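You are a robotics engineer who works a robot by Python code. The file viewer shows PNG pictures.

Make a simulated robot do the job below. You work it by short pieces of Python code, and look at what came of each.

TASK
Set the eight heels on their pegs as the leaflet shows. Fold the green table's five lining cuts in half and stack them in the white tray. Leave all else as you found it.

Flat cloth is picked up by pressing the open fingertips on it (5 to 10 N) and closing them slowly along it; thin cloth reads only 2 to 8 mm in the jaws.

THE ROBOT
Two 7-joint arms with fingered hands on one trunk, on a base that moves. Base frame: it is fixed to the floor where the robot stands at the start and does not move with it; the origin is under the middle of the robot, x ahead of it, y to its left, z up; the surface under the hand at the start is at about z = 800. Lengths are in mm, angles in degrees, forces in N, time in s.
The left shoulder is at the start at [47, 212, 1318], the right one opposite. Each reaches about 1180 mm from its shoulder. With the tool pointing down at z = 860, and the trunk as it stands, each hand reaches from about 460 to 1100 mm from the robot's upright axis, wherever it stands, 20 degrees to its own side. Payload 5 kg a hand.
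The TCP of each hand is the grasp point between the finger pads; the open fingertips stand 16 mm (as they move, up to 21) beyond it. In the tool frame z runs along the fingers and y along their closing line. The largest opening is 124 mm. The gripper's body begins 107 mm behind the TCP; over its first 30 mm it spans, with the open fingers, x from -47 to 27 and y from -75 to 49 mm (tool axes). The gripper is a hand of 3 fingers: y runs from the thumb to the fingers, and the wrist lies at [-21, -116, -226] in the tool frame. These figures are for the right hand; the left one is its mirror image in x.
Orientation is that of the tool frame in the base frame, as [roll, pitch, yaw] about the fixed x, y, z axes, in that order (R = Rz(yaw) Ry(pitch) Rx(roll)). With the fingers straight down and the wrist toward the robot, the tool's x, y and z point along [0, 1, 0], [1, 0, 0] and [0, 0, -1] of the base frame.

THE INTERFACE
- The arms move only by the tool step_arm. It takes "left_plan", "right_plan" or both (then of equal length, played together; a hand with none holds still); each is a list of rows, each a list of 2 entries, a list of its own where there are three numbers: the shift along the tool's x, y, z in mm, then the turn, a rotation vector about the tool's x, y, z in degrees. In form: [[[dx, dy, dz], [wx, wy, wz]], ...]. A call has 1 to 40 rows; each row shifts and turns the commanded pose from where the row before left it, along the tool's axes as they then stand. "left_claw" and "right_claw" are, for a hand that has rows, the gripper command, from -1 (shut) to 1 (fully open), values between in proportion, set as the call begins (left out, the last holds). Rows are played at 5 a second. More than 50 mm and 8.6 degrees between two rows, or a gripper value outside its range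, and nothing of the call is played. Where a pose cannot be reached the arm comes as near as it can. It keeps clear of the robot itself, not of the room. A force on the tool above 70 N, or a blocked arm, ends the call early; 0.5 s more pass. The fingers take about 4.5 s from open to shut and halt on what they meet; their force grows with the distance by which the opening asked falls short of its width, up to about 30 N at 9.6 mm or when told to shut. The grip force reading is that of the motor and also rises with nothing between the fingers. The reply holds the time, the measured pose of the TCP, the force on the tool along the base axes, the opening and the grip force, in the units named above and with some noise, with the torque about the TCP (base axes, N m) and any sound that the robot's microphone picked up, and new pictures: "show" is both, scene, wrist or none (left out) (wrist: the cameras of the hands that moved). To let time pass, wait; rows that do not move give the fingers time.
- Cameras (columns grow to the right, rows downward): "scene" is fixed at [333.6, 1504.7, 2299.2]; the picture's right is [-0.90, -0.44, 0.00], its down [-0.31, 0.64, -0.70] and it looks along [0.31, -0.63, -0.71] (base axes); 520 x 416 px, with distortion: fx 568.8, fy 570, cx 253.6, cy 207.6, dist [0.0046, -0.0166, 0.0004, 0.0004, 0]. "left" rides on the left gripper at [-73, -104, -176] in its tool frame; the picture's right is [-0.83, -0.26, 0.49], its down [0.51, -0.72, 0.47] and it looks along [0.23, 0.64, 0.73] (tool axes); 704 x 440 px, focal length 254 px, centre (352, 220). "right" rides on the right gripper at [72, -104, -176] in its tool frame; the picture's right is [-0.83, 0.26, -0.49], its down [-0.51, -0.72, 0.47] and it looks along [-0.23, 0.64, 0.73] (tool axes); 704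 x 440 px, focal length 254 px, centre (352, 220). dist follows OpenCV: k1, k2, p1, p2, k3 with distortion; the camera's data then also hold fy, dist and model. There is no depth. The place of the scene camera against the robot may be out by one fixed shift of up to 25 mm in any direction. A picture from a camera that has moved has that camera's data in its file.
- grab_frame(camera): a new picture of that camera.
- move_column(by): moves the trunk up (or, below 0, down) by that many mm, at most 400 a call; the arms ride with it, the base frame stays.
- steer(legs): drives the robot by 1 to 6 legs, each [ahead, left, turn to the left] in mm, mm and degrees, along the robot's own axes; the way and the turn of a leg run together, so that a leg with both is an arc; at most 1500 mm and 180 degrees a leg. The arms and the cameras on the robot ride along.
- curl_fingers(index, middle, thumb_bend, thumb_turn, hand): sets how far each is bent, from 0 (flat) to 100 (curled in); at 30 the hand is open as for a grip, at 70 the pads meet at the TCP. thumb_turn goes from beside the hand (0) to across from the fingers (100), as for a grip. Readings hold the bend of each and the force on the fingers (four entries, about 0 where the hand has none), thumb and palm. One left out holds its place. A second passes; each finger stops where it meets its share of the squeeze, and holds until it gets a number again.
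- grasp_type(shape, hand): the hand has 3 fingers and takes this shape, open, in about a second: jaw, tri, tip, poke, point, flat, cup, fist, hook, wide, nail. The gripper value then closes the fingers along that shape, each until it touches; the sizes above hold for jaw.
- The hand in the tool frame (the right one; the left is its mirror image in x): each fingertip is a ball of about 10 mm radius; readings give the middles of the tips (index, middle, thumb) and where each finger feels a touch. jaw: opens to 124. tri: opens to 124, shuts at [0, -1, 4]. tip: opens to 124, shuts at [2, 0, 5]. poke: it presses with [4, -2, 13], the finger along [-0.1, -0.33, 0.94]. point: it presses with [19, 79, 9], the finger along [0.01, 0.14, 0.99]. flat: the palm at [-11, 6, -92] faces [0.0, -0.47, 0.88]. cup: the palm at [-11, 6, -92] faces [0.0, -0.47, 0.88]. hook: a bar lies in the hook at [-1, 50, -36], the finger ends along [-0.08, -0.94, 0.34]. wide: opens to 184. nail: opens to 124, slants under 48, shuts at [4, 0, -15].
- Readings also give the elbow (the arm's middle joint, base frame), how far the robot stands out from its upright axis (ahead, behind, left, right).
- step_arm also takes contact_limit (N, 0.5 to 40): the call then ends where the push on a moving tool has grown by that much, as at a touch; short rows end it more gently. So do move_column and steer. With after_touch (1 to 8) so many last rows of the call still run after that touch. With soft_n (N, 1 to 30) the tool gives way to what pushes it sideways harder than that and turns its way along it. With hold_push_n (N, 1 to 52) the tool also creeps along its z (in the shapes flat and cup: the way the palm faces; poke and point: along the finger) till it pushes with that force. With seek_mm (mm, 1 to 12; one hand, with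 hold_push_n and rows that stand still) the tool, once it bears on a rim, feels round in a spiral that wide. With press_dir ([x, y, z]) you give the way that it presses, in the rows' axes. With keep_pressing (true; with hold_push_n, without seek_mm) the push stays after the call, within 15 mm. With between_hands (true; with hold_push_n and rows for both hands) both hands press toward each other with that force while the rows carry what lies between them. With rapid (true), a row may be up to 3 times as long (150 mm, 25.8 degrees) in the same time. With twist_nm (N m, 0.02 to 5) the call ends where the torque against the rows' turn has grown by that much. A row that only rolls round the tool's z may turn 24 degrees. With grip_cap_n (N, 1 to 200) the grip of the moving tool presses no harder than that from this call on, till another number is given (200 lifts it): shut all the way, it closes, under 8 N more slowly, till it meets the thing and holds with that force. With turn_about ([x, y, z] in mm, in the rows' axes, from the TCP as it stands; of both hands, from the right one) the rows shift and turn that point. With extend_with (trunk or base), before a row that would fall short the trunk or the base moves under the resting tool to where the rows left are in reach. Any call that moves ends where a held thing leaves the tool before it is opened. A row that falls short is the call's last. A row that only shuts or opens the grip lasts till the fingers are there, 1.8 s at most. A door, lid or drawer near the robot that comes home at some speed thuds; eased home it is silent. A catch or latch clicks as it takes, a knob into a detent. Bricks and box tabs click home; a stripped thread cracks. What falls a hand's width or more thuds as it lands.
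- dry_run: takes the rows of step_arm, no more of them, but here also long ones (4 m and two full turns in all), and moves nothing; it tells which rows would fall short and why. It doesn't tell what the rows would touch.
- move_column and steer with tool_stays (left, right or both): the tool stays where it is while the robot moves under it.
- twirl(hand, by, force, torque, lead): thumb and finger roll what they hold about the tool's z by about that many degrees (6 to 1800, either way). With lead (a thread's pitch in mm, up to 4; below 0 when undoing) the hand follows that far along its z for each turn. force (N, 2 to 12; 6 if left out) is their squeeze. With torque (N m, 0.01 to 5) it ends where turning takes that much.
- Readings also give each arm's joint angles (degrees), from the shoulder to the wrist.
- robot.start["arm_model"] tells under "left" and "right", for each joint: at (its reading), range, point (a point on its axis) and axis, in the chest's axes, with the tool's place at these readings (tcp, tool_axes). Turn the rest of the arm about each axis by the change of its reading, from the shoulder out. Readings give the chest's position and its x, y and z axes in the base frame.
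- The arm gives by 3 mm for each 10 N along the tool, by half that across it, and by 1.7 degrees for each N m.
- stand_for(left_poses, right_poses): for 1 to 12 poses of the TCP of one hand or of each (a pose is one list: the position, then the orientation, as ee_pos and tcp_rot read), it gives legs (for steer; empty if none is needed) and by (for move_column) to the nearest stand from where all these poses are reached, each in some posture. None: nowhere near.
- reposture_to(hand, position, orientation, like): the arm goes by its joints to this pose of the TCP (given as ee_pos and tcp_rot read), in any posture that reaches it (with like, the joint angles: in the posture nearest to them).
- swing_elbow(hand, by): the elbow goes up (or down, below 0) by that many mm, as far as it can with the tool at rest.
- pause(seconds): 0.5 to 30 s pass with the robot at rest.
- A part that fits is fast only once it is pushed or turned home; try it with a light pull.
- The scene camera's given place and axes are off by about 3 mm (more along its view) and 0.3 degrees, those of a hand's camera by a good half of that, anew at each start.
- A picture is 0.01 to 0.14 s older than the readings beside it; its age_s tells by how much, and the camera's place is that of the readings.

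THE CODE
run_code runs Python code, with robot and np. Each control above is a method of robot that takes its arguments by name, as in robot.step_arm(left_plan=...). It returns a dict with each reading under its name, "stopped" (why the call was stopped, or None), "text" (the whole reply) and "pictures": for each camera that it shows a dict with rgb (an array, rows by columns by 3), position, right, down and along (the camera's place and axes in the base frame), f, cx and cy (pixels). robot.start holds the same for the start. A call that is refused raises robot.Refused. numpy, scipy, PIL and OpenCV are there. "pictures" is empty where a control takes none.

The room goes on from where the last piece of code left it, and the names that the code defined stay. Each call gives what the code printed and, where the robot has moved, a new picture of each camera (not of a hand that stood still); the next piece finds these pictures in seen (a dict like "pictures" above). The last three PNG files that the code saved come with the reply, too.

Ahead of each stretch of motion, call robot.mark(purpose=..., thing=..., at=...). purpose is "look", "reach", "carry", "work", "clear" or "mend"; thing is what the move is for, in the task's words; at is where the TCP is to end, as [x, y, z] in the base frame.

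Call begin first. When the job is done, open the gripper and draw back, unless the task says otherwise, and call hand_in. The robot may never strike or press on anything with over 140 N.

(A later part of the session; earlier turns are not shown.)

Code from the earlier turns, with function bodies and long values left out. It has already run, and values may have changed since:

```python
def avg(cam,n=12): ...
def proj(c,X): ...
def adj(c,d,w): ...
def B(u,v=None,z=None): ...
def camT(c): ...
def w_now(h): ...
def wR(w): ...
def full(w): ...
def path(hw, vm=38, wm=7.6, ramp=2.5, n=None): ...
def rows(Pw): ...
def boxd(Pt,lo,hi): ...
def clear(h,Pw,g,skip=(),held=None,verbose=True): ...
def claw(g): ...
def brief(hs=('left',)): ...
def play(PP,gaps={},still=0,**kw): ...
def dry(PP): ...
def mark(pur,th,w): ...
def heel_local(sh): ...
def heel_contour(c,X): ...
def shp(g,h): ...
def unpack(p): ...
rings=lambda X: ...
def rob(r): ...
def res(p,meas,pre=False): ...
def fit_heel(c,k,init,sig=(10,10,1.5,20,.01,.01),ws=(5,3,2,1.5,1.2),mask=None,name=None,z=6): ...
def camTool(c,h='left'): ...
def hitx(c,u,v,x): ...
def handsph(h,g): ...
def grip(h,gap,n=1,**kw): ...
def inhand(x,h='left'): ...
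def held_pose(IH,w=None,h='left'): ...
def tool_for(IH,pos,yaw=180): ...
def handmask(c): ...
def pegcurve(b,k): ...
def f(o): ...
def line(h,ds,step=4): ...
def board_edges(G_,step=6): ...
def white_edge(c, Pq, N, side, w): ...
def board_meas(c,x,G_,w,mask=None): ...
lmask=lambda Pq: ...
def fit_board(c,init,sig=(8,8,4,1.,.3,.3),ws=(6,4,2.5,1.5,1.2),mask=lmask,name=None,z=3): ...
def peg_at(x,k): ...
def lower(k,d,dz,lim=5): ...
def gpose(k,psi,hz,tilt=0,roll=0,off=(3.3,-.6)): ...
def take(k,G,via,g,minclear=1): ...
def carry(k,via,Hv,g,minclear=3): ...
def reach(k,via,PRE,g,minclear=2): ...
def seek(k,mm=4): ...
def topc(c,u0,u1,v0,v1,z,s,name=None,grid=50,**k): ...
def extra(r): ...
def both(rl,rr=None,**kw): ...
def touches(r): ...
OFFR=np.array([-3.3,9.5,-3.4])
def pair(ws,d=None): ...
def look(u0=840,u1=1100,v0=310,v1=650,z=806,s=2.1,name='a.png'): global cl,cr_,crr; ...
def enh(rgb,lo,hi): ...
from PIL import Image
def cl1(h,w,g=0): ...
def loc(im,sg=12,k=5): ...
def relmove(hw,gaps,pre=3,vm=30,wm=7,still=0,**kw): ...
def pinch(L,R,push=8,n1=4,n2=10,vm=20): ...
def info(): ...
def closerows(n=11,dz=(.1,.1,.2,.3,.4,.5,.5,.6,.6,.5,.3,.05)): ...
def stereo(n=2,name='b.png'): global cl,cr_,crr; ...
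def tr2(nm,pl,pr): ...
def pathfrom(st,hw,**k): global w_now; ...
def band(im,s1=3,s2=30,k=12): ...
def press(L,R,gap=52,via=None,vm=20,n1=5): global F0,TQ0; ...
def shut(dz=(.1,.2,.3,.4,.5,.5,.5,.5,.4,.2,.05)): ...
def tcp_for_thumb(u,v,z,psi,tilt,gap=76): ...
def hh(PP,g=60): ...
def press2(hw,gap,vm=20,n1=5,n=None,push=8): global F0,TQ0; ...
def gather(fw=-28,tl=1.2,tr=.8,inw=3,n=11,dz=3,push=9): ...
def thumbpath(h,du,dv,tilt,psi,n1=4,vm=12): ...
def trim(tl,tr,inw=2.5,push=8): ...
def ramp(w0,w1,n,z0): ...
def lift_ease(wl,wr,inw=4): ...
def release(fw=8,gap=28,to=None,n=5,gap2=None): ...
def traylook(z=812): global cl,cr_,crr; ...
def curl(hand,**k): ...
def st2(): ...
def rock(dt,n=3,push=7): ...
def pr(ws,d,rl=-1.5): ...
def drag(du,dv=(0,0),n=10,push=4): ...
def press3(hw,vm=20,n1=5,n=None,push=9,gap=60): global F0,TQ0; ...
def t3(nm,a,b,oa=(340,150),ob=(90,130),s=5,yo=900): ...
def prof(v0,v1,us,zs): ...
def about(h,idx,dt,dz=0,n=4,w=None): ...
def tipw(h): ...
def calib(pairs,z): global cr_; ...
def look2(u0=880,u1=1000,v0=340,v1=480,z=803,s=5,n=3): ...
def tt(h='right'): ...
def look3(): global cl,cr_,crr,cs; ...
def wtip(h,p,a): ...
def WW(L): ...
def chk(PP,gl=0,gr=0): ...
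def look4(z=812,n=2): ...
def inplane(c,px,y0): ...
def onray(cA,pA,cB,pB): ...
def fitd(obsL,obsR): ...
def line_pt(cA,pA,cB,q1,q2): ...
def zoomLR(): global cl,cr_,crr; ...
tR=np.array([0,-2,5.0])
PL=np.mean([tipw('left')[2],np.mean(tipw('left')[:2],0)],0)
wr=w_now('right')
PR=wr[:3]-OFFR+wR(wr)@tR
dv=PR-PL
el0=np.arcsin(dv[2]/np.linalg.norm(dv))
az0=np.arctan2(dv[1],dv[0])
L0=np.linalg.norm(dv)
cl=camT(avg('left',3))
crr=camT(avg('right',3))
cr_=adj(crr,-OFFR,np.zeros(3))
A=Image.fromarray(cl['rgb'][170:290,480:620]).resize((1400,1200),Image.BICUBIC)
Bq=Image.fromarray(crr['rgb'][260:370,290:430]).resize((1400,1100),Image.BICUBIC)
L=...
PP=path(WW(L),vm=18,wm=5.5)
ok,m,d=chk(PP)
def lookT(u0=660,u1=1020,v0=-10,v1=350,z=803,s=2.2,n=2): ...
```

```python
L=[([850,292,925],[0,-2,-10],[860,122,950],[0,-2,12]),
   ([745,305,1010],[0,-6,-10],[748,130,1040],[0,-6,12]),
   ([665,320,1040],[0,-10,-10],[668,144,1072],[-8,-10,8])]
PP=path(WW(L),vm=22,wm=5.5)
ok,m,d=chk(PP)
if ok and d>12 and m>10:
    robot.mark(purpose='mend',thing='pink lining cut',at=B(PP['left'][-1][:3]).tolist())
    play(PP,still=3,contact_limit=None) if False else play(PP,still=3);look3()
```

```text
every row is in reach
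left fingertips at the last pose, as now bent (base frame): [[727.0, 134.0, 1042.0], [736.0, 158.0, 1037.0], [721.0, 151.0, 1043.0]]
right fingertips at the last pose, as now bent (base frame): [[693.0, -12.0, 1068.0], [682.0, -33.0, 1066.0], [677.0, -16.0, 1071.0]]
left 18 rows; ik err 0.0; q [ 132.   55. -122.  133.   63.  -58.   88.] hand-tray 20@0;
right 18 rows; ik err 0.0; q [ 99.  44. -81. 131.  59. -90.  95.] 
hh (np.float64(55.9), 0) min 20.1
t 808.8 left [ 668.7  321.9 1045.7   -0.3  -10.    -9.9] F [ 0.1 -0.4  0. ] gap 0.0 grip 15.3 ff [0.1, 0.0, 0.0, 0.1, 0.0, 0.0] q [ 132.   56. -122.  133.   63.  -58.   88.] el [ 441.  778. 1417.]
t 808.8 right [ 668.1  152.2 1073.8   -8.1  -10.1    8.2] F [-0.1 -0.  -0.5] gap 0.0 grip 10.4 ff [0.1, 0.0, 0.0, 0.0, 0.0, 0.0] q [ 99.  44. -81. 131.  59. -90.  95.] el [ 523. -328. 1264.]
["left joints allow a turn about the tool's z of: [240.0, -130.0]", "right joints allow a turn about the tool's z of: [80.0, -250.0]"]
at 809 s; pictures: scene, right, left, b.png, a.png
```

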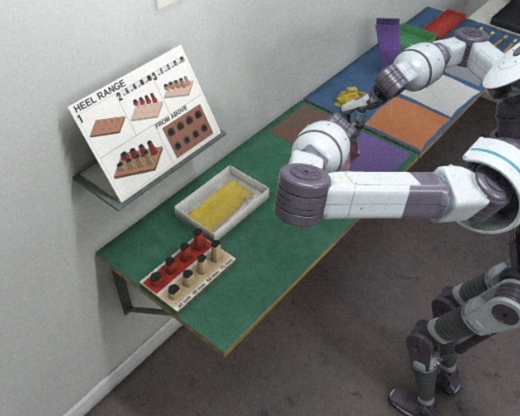

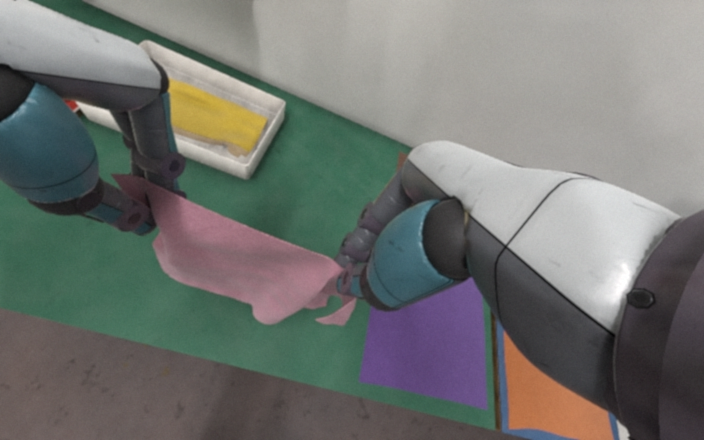

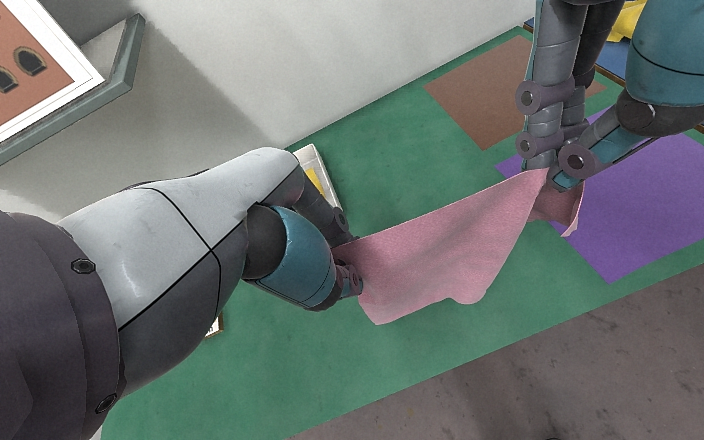

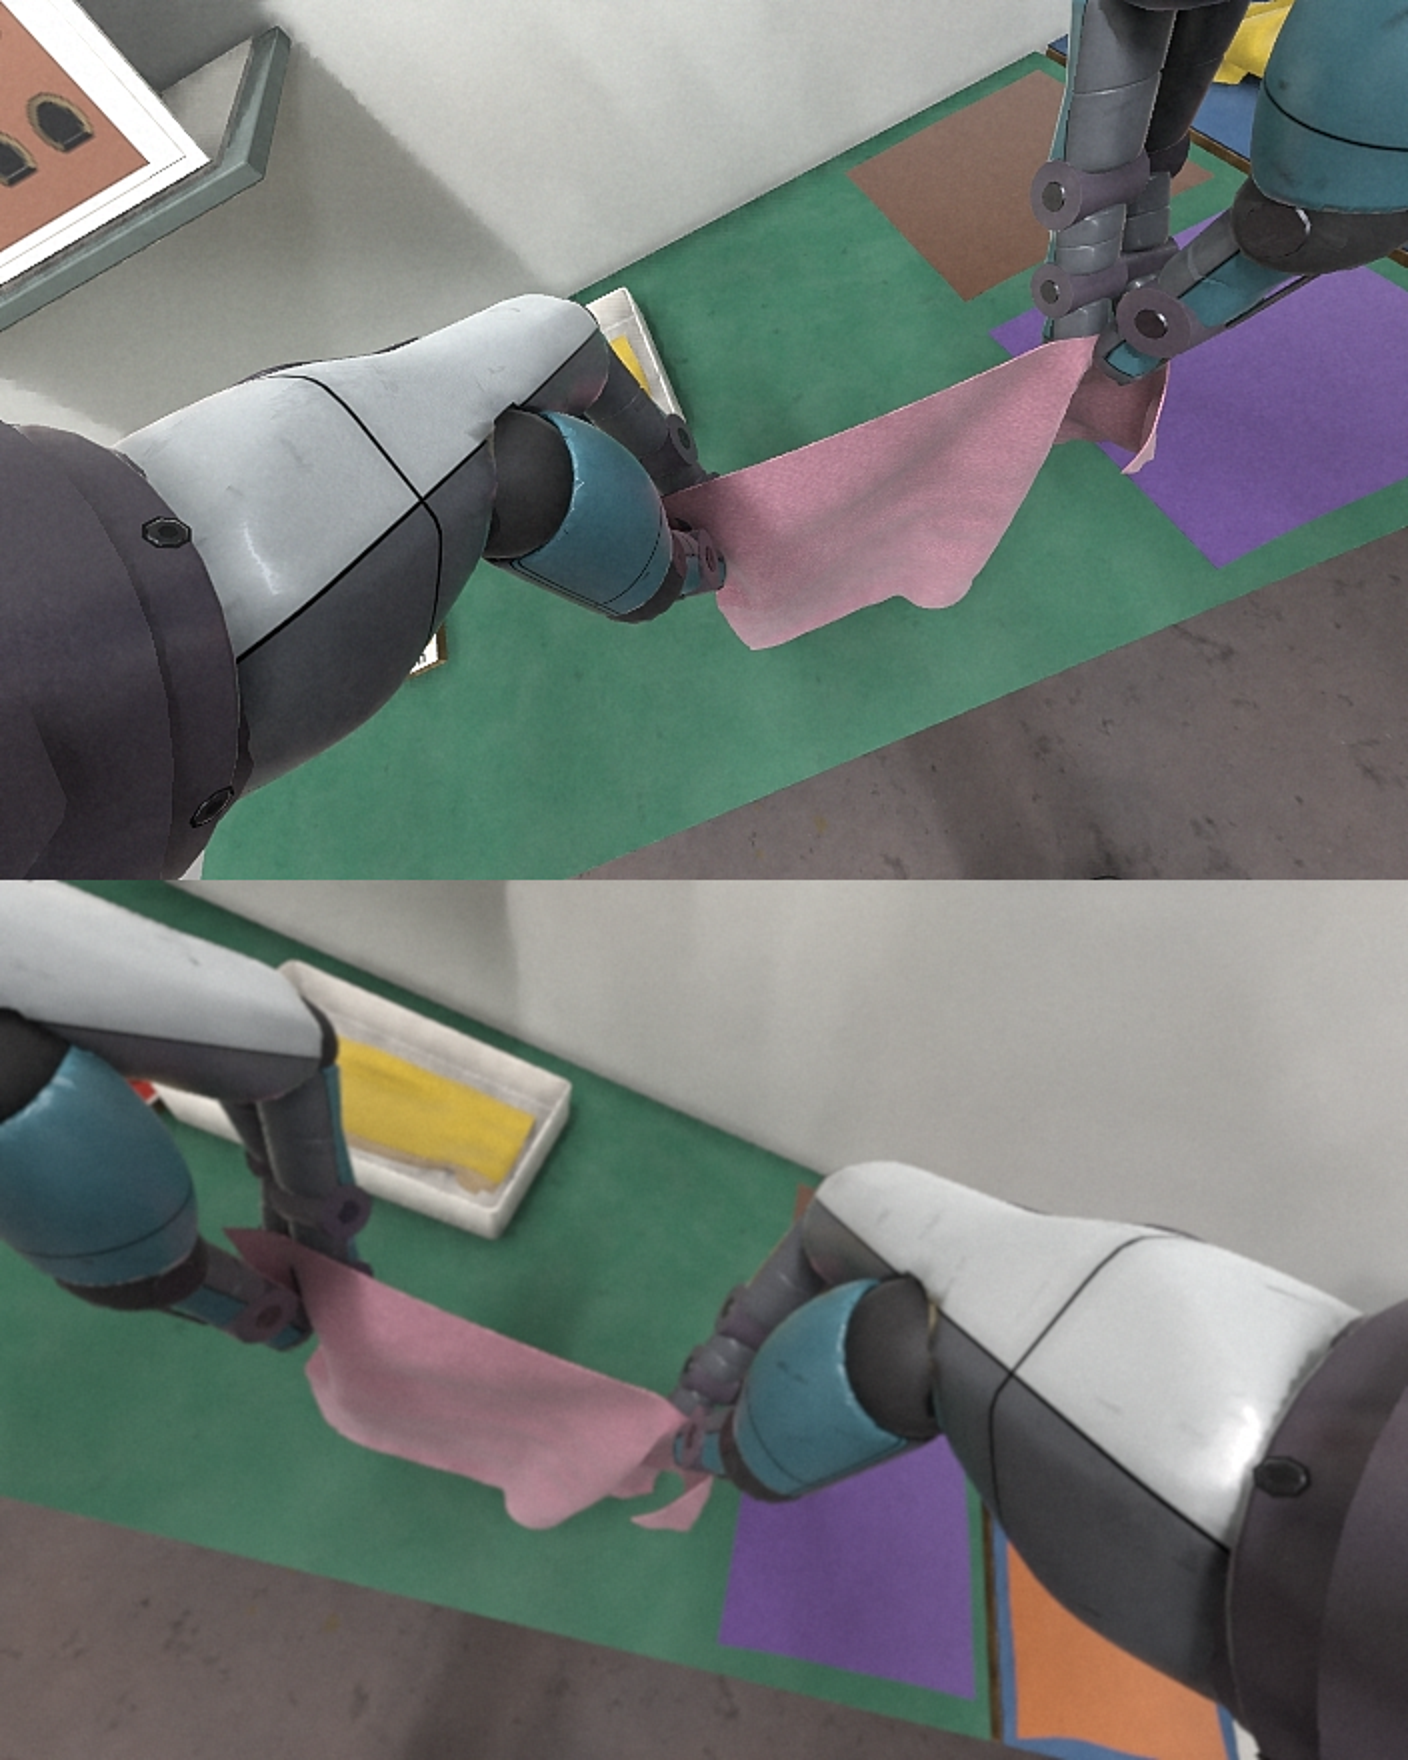

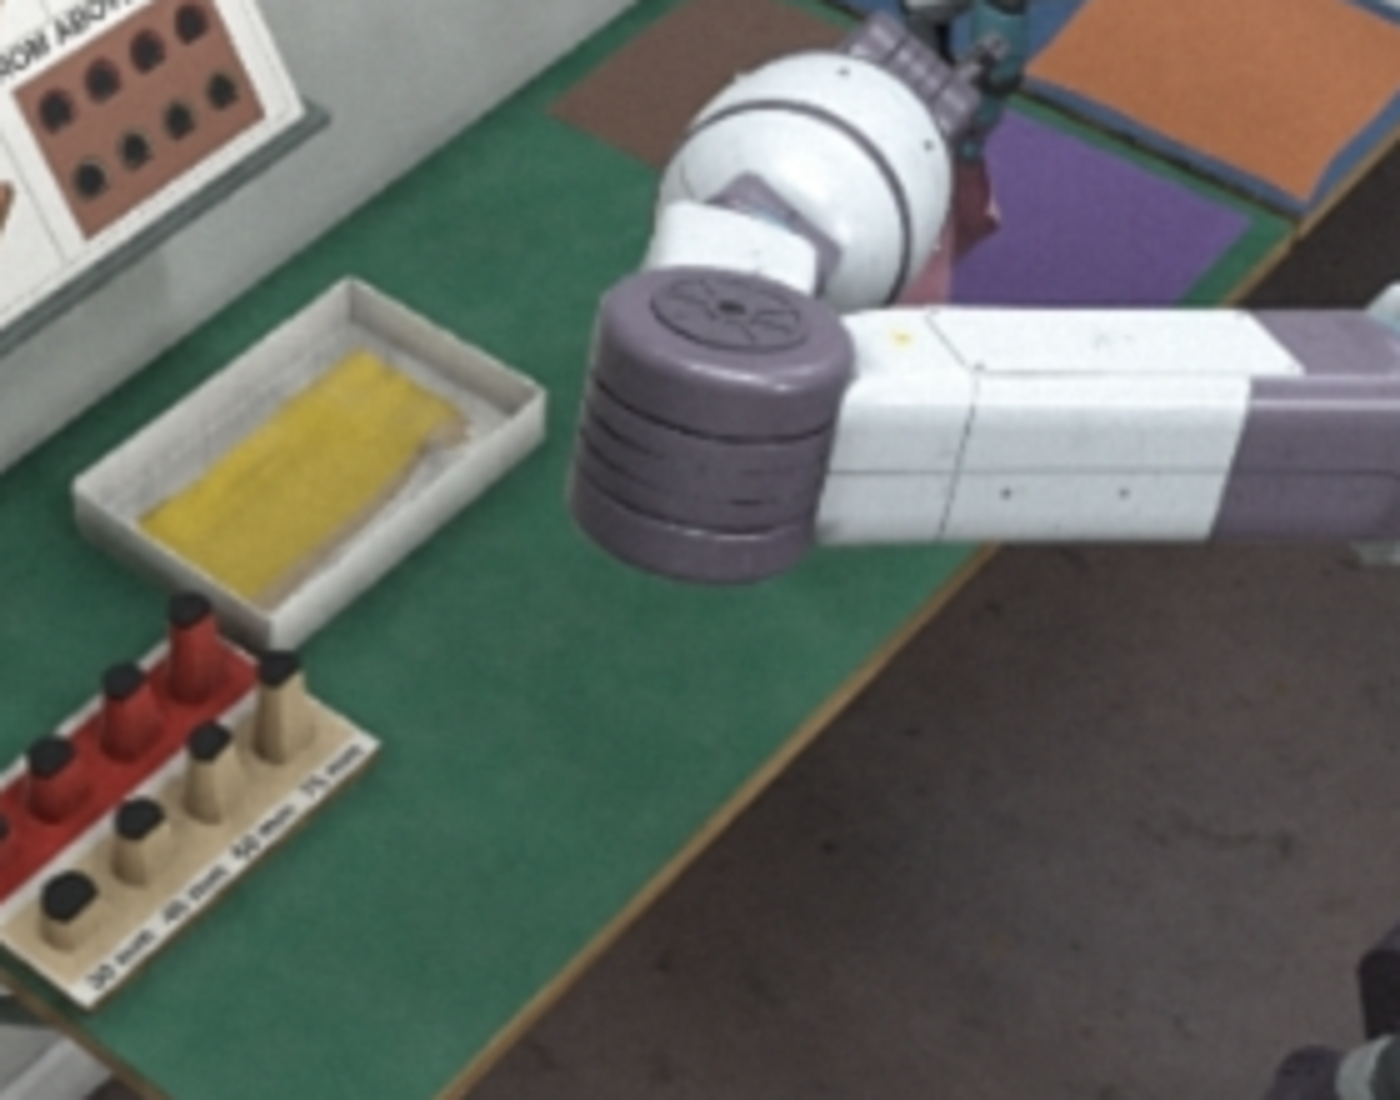

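```python
L=[([640,325,992],[0,-12,-10],[642,149,1020],[-5,-12,8]),
   ([660,385,968],[0,-10,-10],[666,209,995],[-3,-10,8]),
   ([715,432,925],[0,-8,-9],[728,256,948],[0,-8,8]),
   ([775,455,872],[0,-8,-8],[798,279,888],[0,-8,7])]
PP=path(WW(L),vm=16,wm=5.5)
ok,m,d=chk(PP)
if ok and d>12 and m>10:
    robot.mark(purpose='mend',thing='pink lining cut',at=B(PP['left'][-1][:3]).tolist())
    play(PP,still=1);lookT(560,900,140,500)
```

```text
every row is in reach
left fingertips at the last pose, as now bent (base frame): [[866.0, 237.0, 873.0], [874.0, 261.0, 869.0], [859.0, 253.0, 874.0]]
right fingertips at the last pose, as now bent (base frame): [[851.0, 89.0, 884.0], [842.0, 66.0, 882.0], [836.0, 82.0, 886.0]]
left 23 rows; ik err 0.0; q [ 119.   57. -130.  111.   53.  -39.   76.] 
right 23 rows; ik err 0.0; q [ 90.  24. -91. 101.  44. -74.  85.] 
hh (np.float64(54.2), 23) min 61.2
t 814.4 left [777.2 455.4 876.7   0.4  -8.   -8. ] F [-0.1 -0.1  0. ] gap 0.0 grip 15.0 ff [0.0, 0.0, 0.1, 0.0, 0.0, 0.0] q [ 112.   60. -121.  111.   53.  -42.   73.] el [ 429.  799. 1317.]
t 814.4 right [797.3 287.6 888.7   0.1  -8.1   6.9] F [-0.2 -0.3 -0.3] gap 0.0 grip 10.0 ff [0.0, 0.0, 0.0, 0.0, 0.0, 0.0] q [ 90.  24. -91. 100.  44. -74.  84.] el [ 585. -183. 1172.]
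["left joints allow a turn about the tool's z of: [20.0, -130.0]", "right joints allow a turn about the tool's z of: [110.0, -220.0]"]
at 814 s; pictures: scene, right, left, b.png, a.png
```

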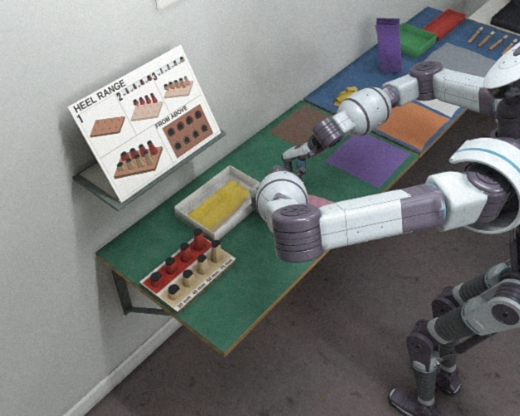

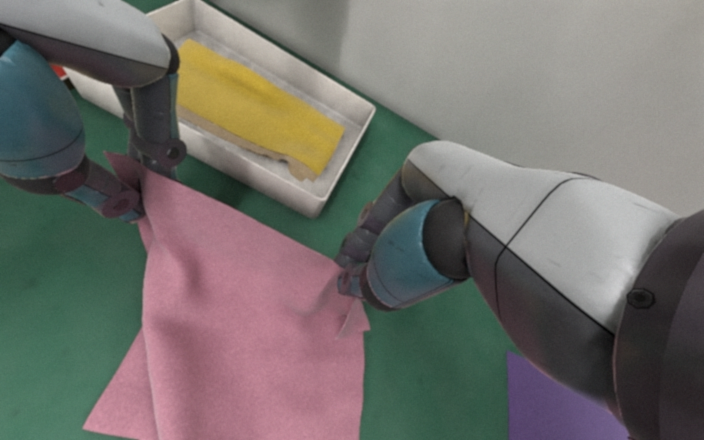

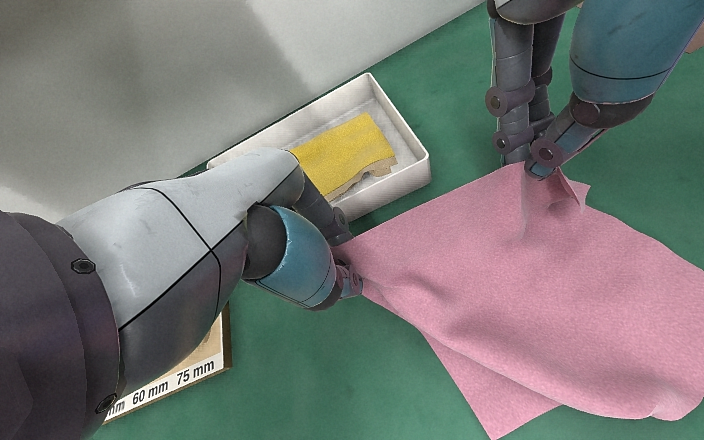

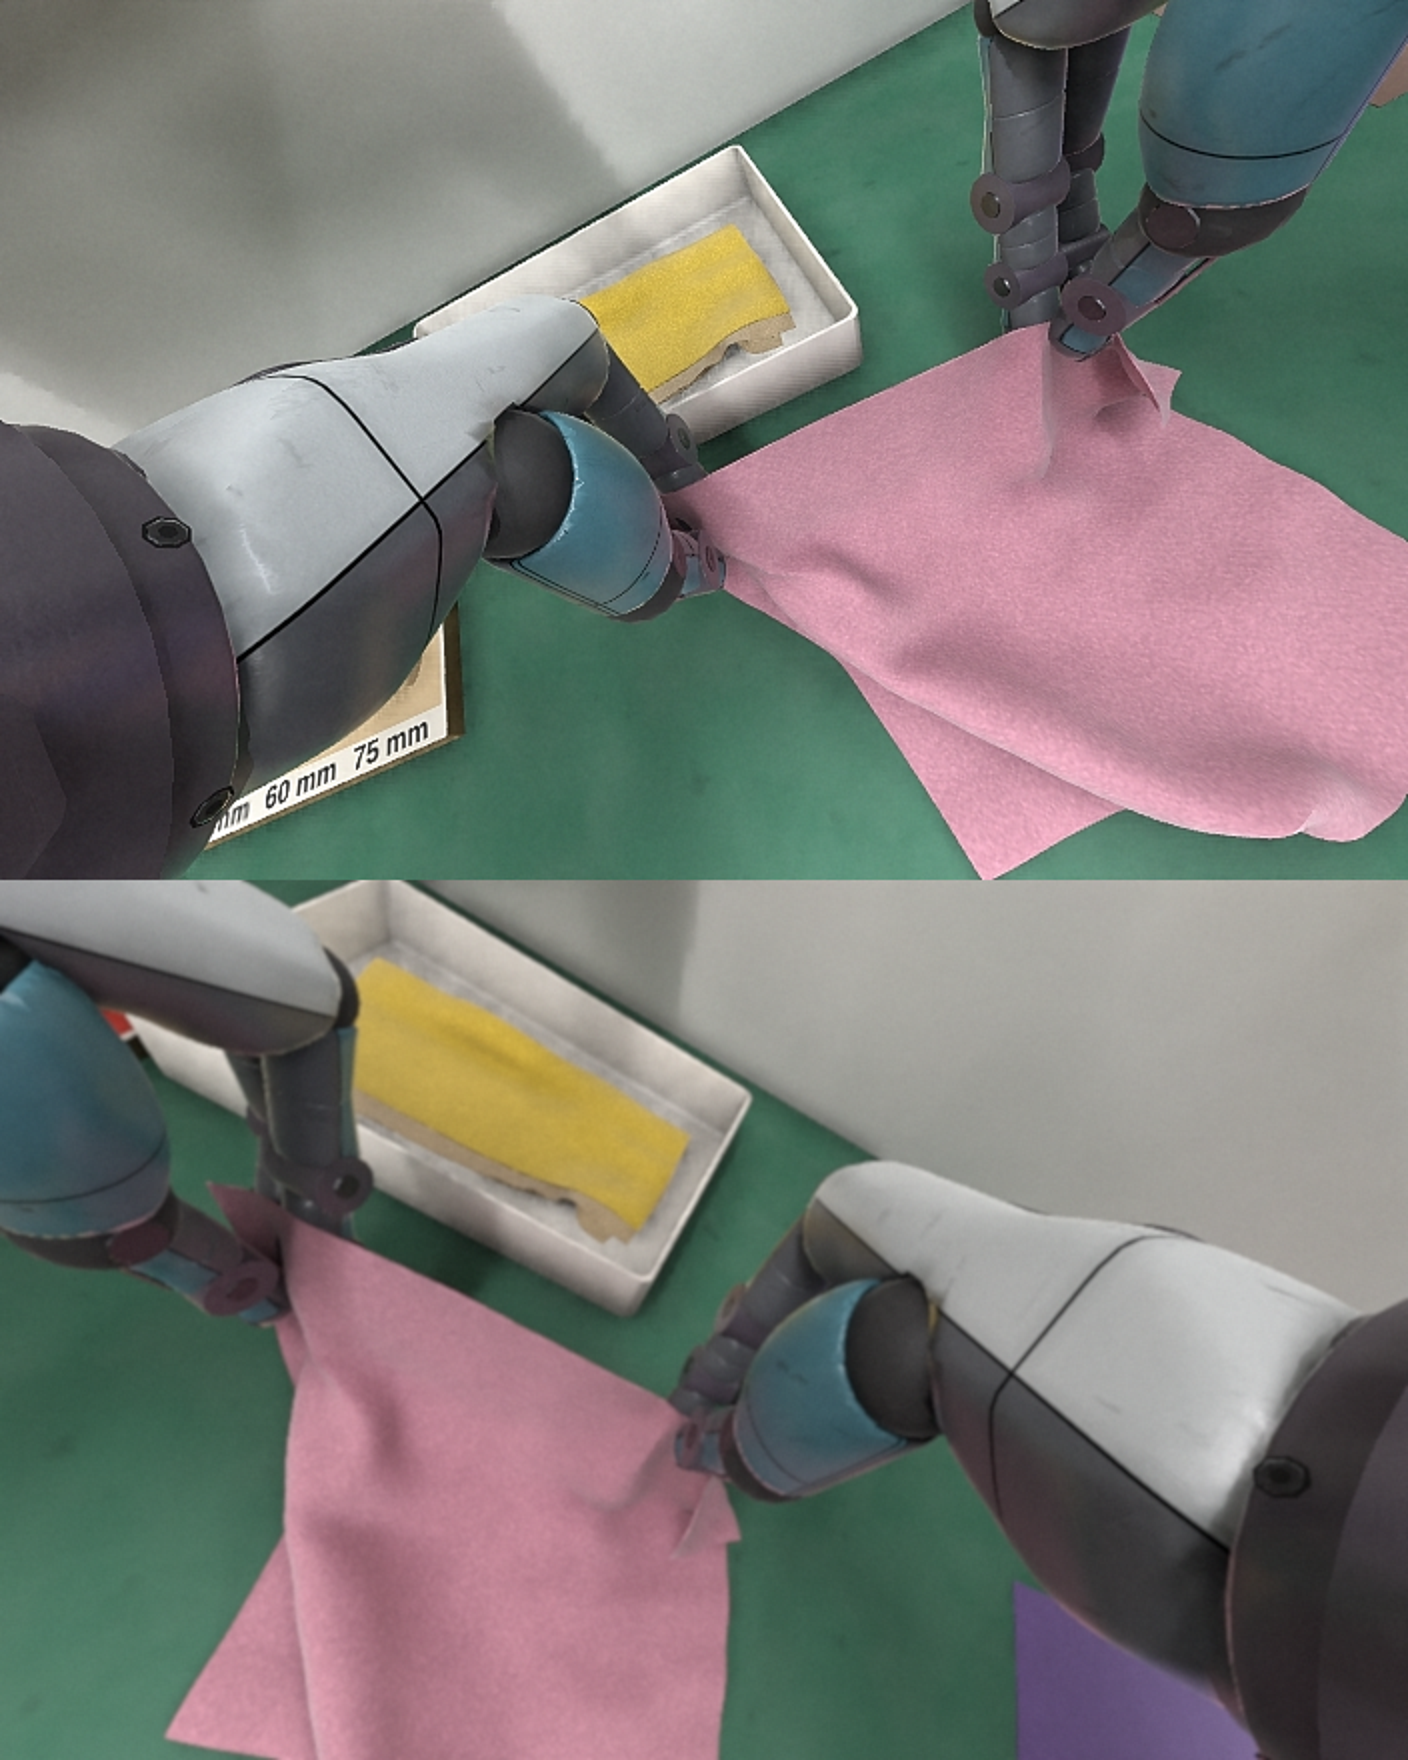

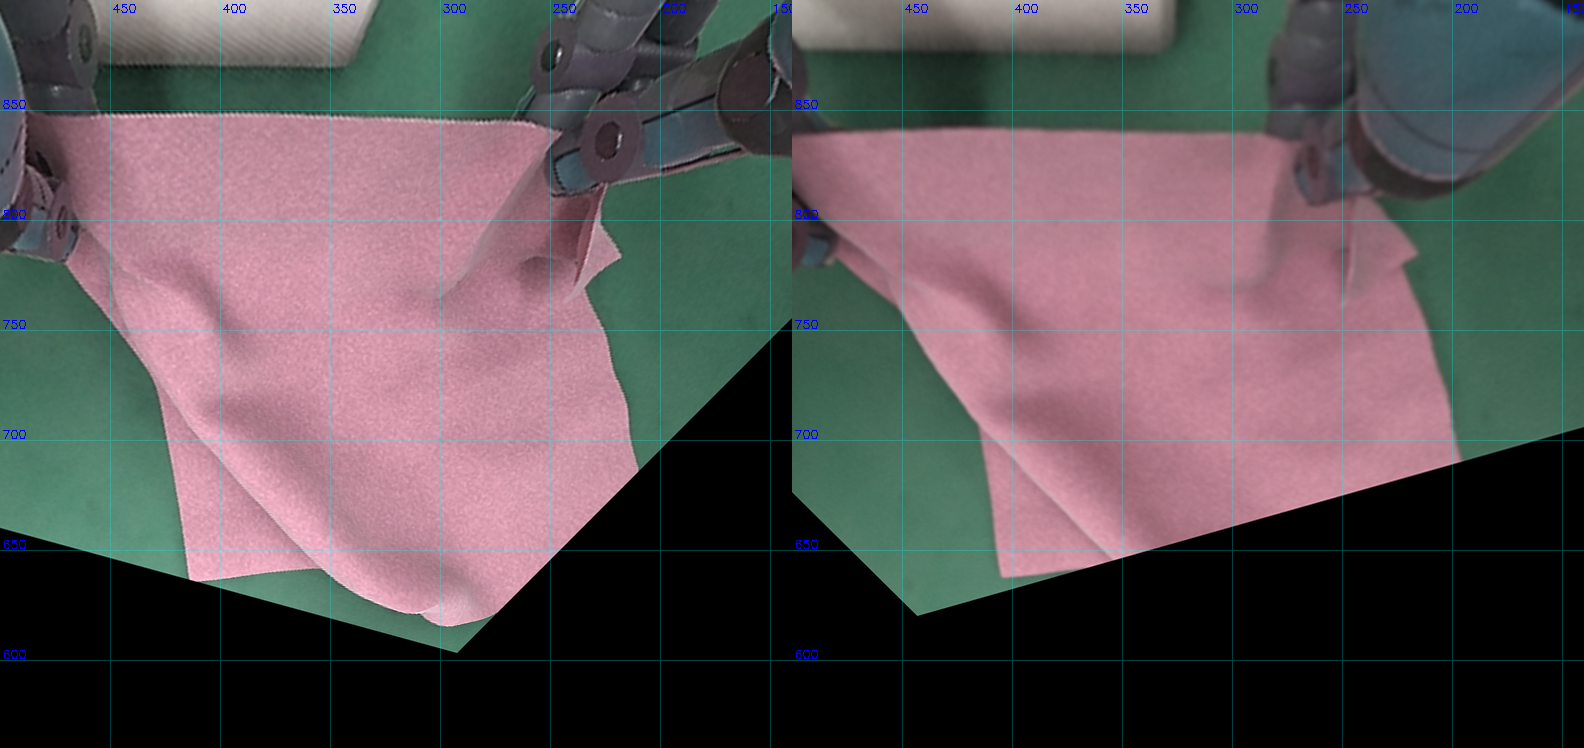

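```python
L=[([800,438,872],[0,-6,-8],[826,263,882],[0,-8,7]),
   ([818,426,846],[0,-2,-7],[848,252,850],[0,-8,6])]
PP=path(WW(L),vm=10,wm=5.5)
ok,m,d=chk(PP)
if ok and d>12 and m>8:
    play(PP,still=1);lookT(560,900,140,500)
```

```text
every row is in reach
left fingertips at the last pose, as now bent (base frame): [[901.0, 198.0, 847.0], [909.0, 222.0, 844.0], [894.0, 214.0, 848.0]]
right fingertips at the last pose, as now bent (base frame): [[893.0, 51.0, 846.0], [884.0, 28.0, 845.0], [878.0, 44.0, 849.0]]
left 10 rows; ik err 0.0; q [ 107.   55. -118.  107.   41.  -42.   82.] hand-tray 16@10; hand-table 33@10;
right 10 rows; ik err 0.0; q [ 89.  24. -91.  92.  44. -68.  79.] hand-table 32@10;
hh (np.float64(53.6), 0) min 16.4
t 816.8 left [819.5 426.  850.7  -0.3  -2.2  -7.1] F [-0.   0.2  0.1] gap 0.0 grip 15.0 ff [0.0, 0.0, 0.0, 0.0, 0.1, 0.1] q [ 106.   55. -118.  106.   41.  -42.   82.] el [ 463.  773. 1292.]
t 816.8 right [847.5 261.4 851.7   0.2  -7.9   5.8] F [-0.2 -0.5 -0.1] gap 0.0 grip 9.9 ff [0.0, 0.0, 0.0, 0.1, 0.0, 0.1] q [ 89.  24. -92.  92.  44. -68.  79.] el [ 583. -182. 1165.]
["left joints allow a turn about the tool's z of: [30.0, -60.0]", "right joints allow a turn about the tool's z of: [130.0, -200.0]"]
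at 817 s; pictures: scene, right, left, b.png, a.png
```

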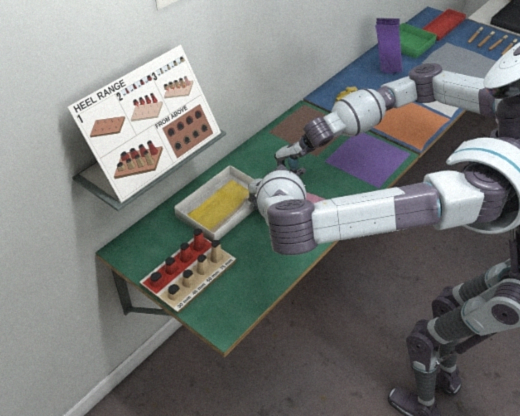

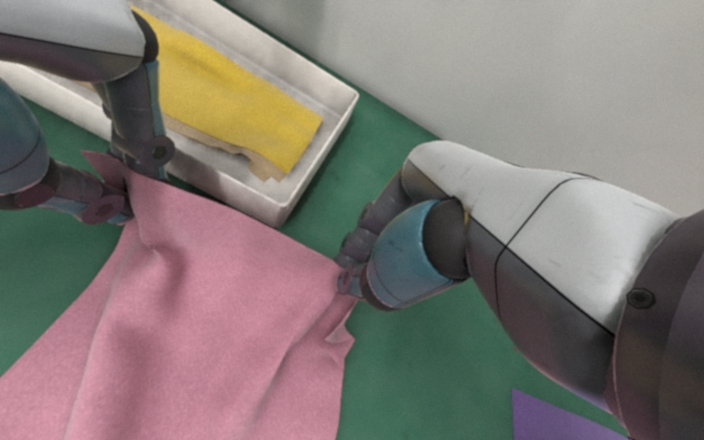

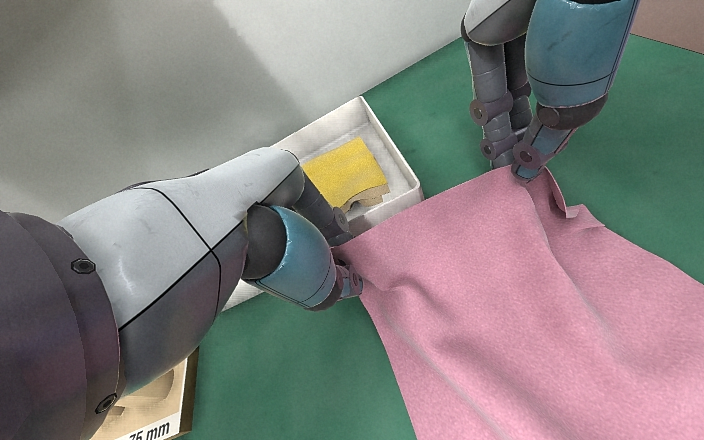

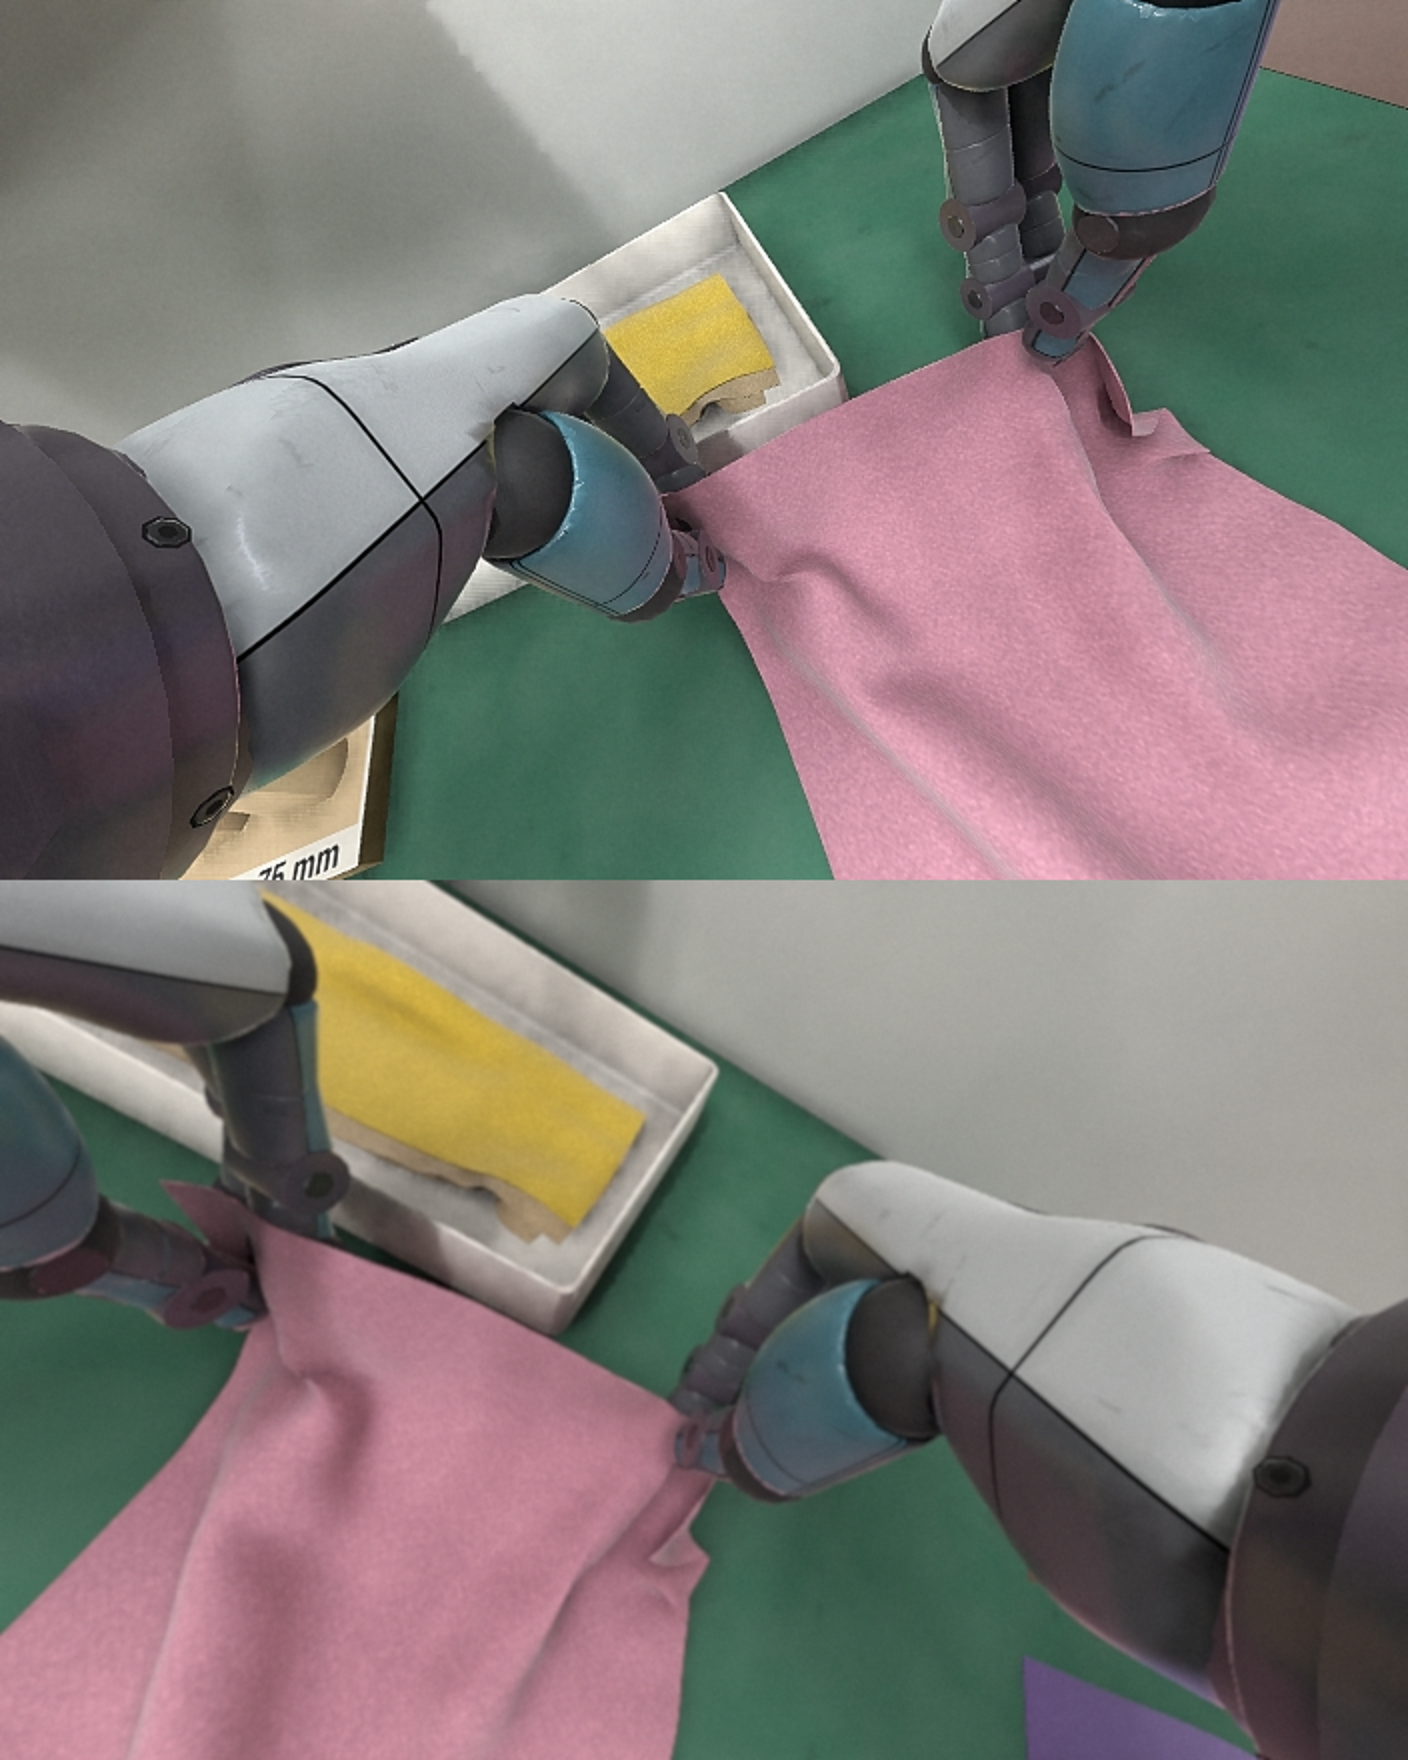

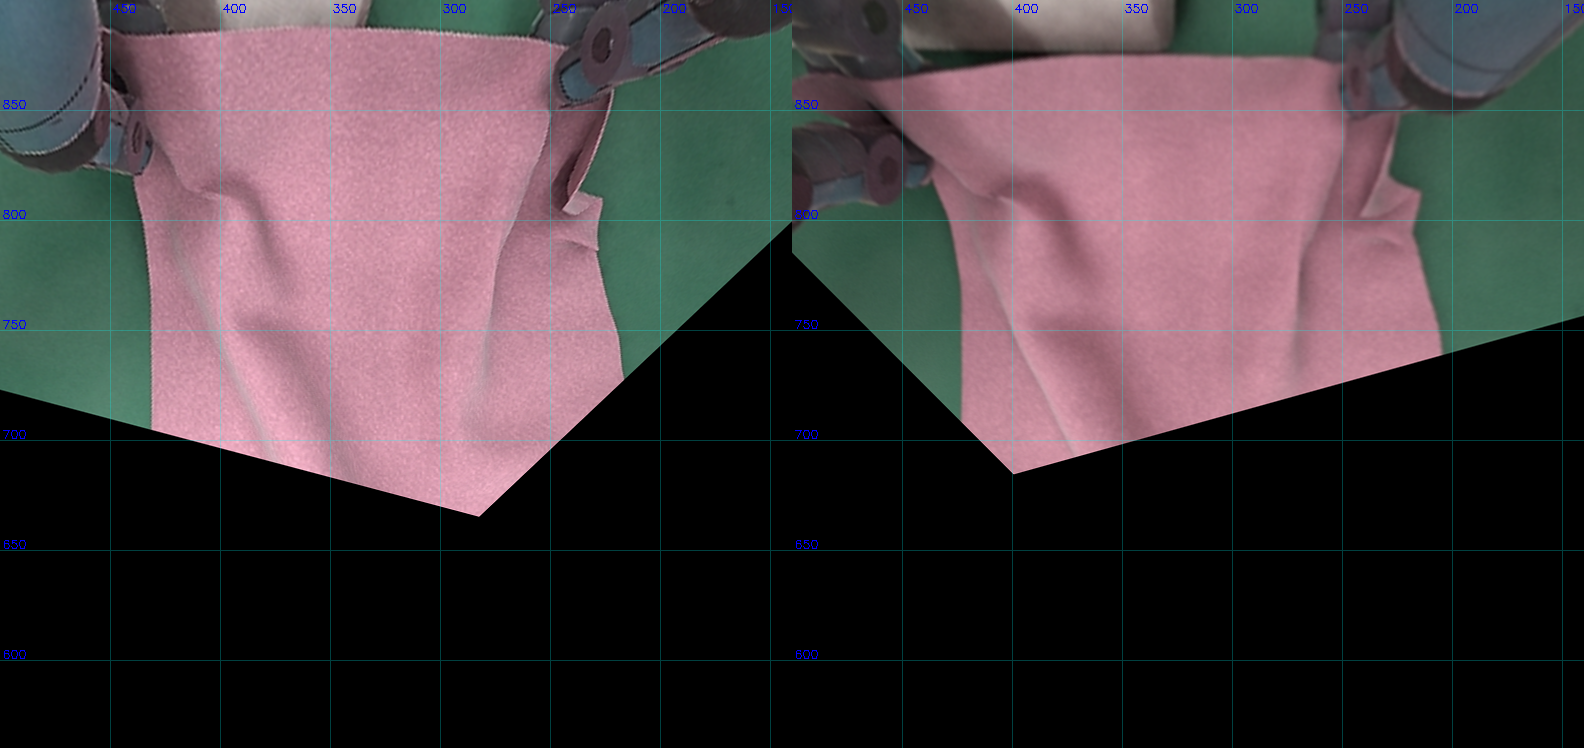

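```python
w=w_now('right')
robot.mark(purpose='clear',thing='pink lining cut',at=B(w[:3]+[-5,-35,30]).tolist())
A=np.array([w,w,w,w+[2,-3,2,0,0,0],w+[2,-12,10,0,2,-1],w+[-1,-25,21,0,5,-3],w+[-5,-35,30,0,8,-5]])
play({'right':A},gaps={'right':50},still=2);lookT(560,900,140,500)
```

```text
t 819.8 right [841.8 226.5 881.5   0.1   0.1   1.3] F [-0.2  0.1 -0.3] gap 48.1 grip 0.0 ff [0.0, 0.0, 0.1, 0.0, 0.1, 0.1] q [ 91.  27. -94. 100.  35. -73.  83.] el [ 577. -210. 1182.]
["right joints allow a turn about the tool's z of: [110.0, -220.0]"]
at 820 s; pictures: scene, right, b.png, a.png
```

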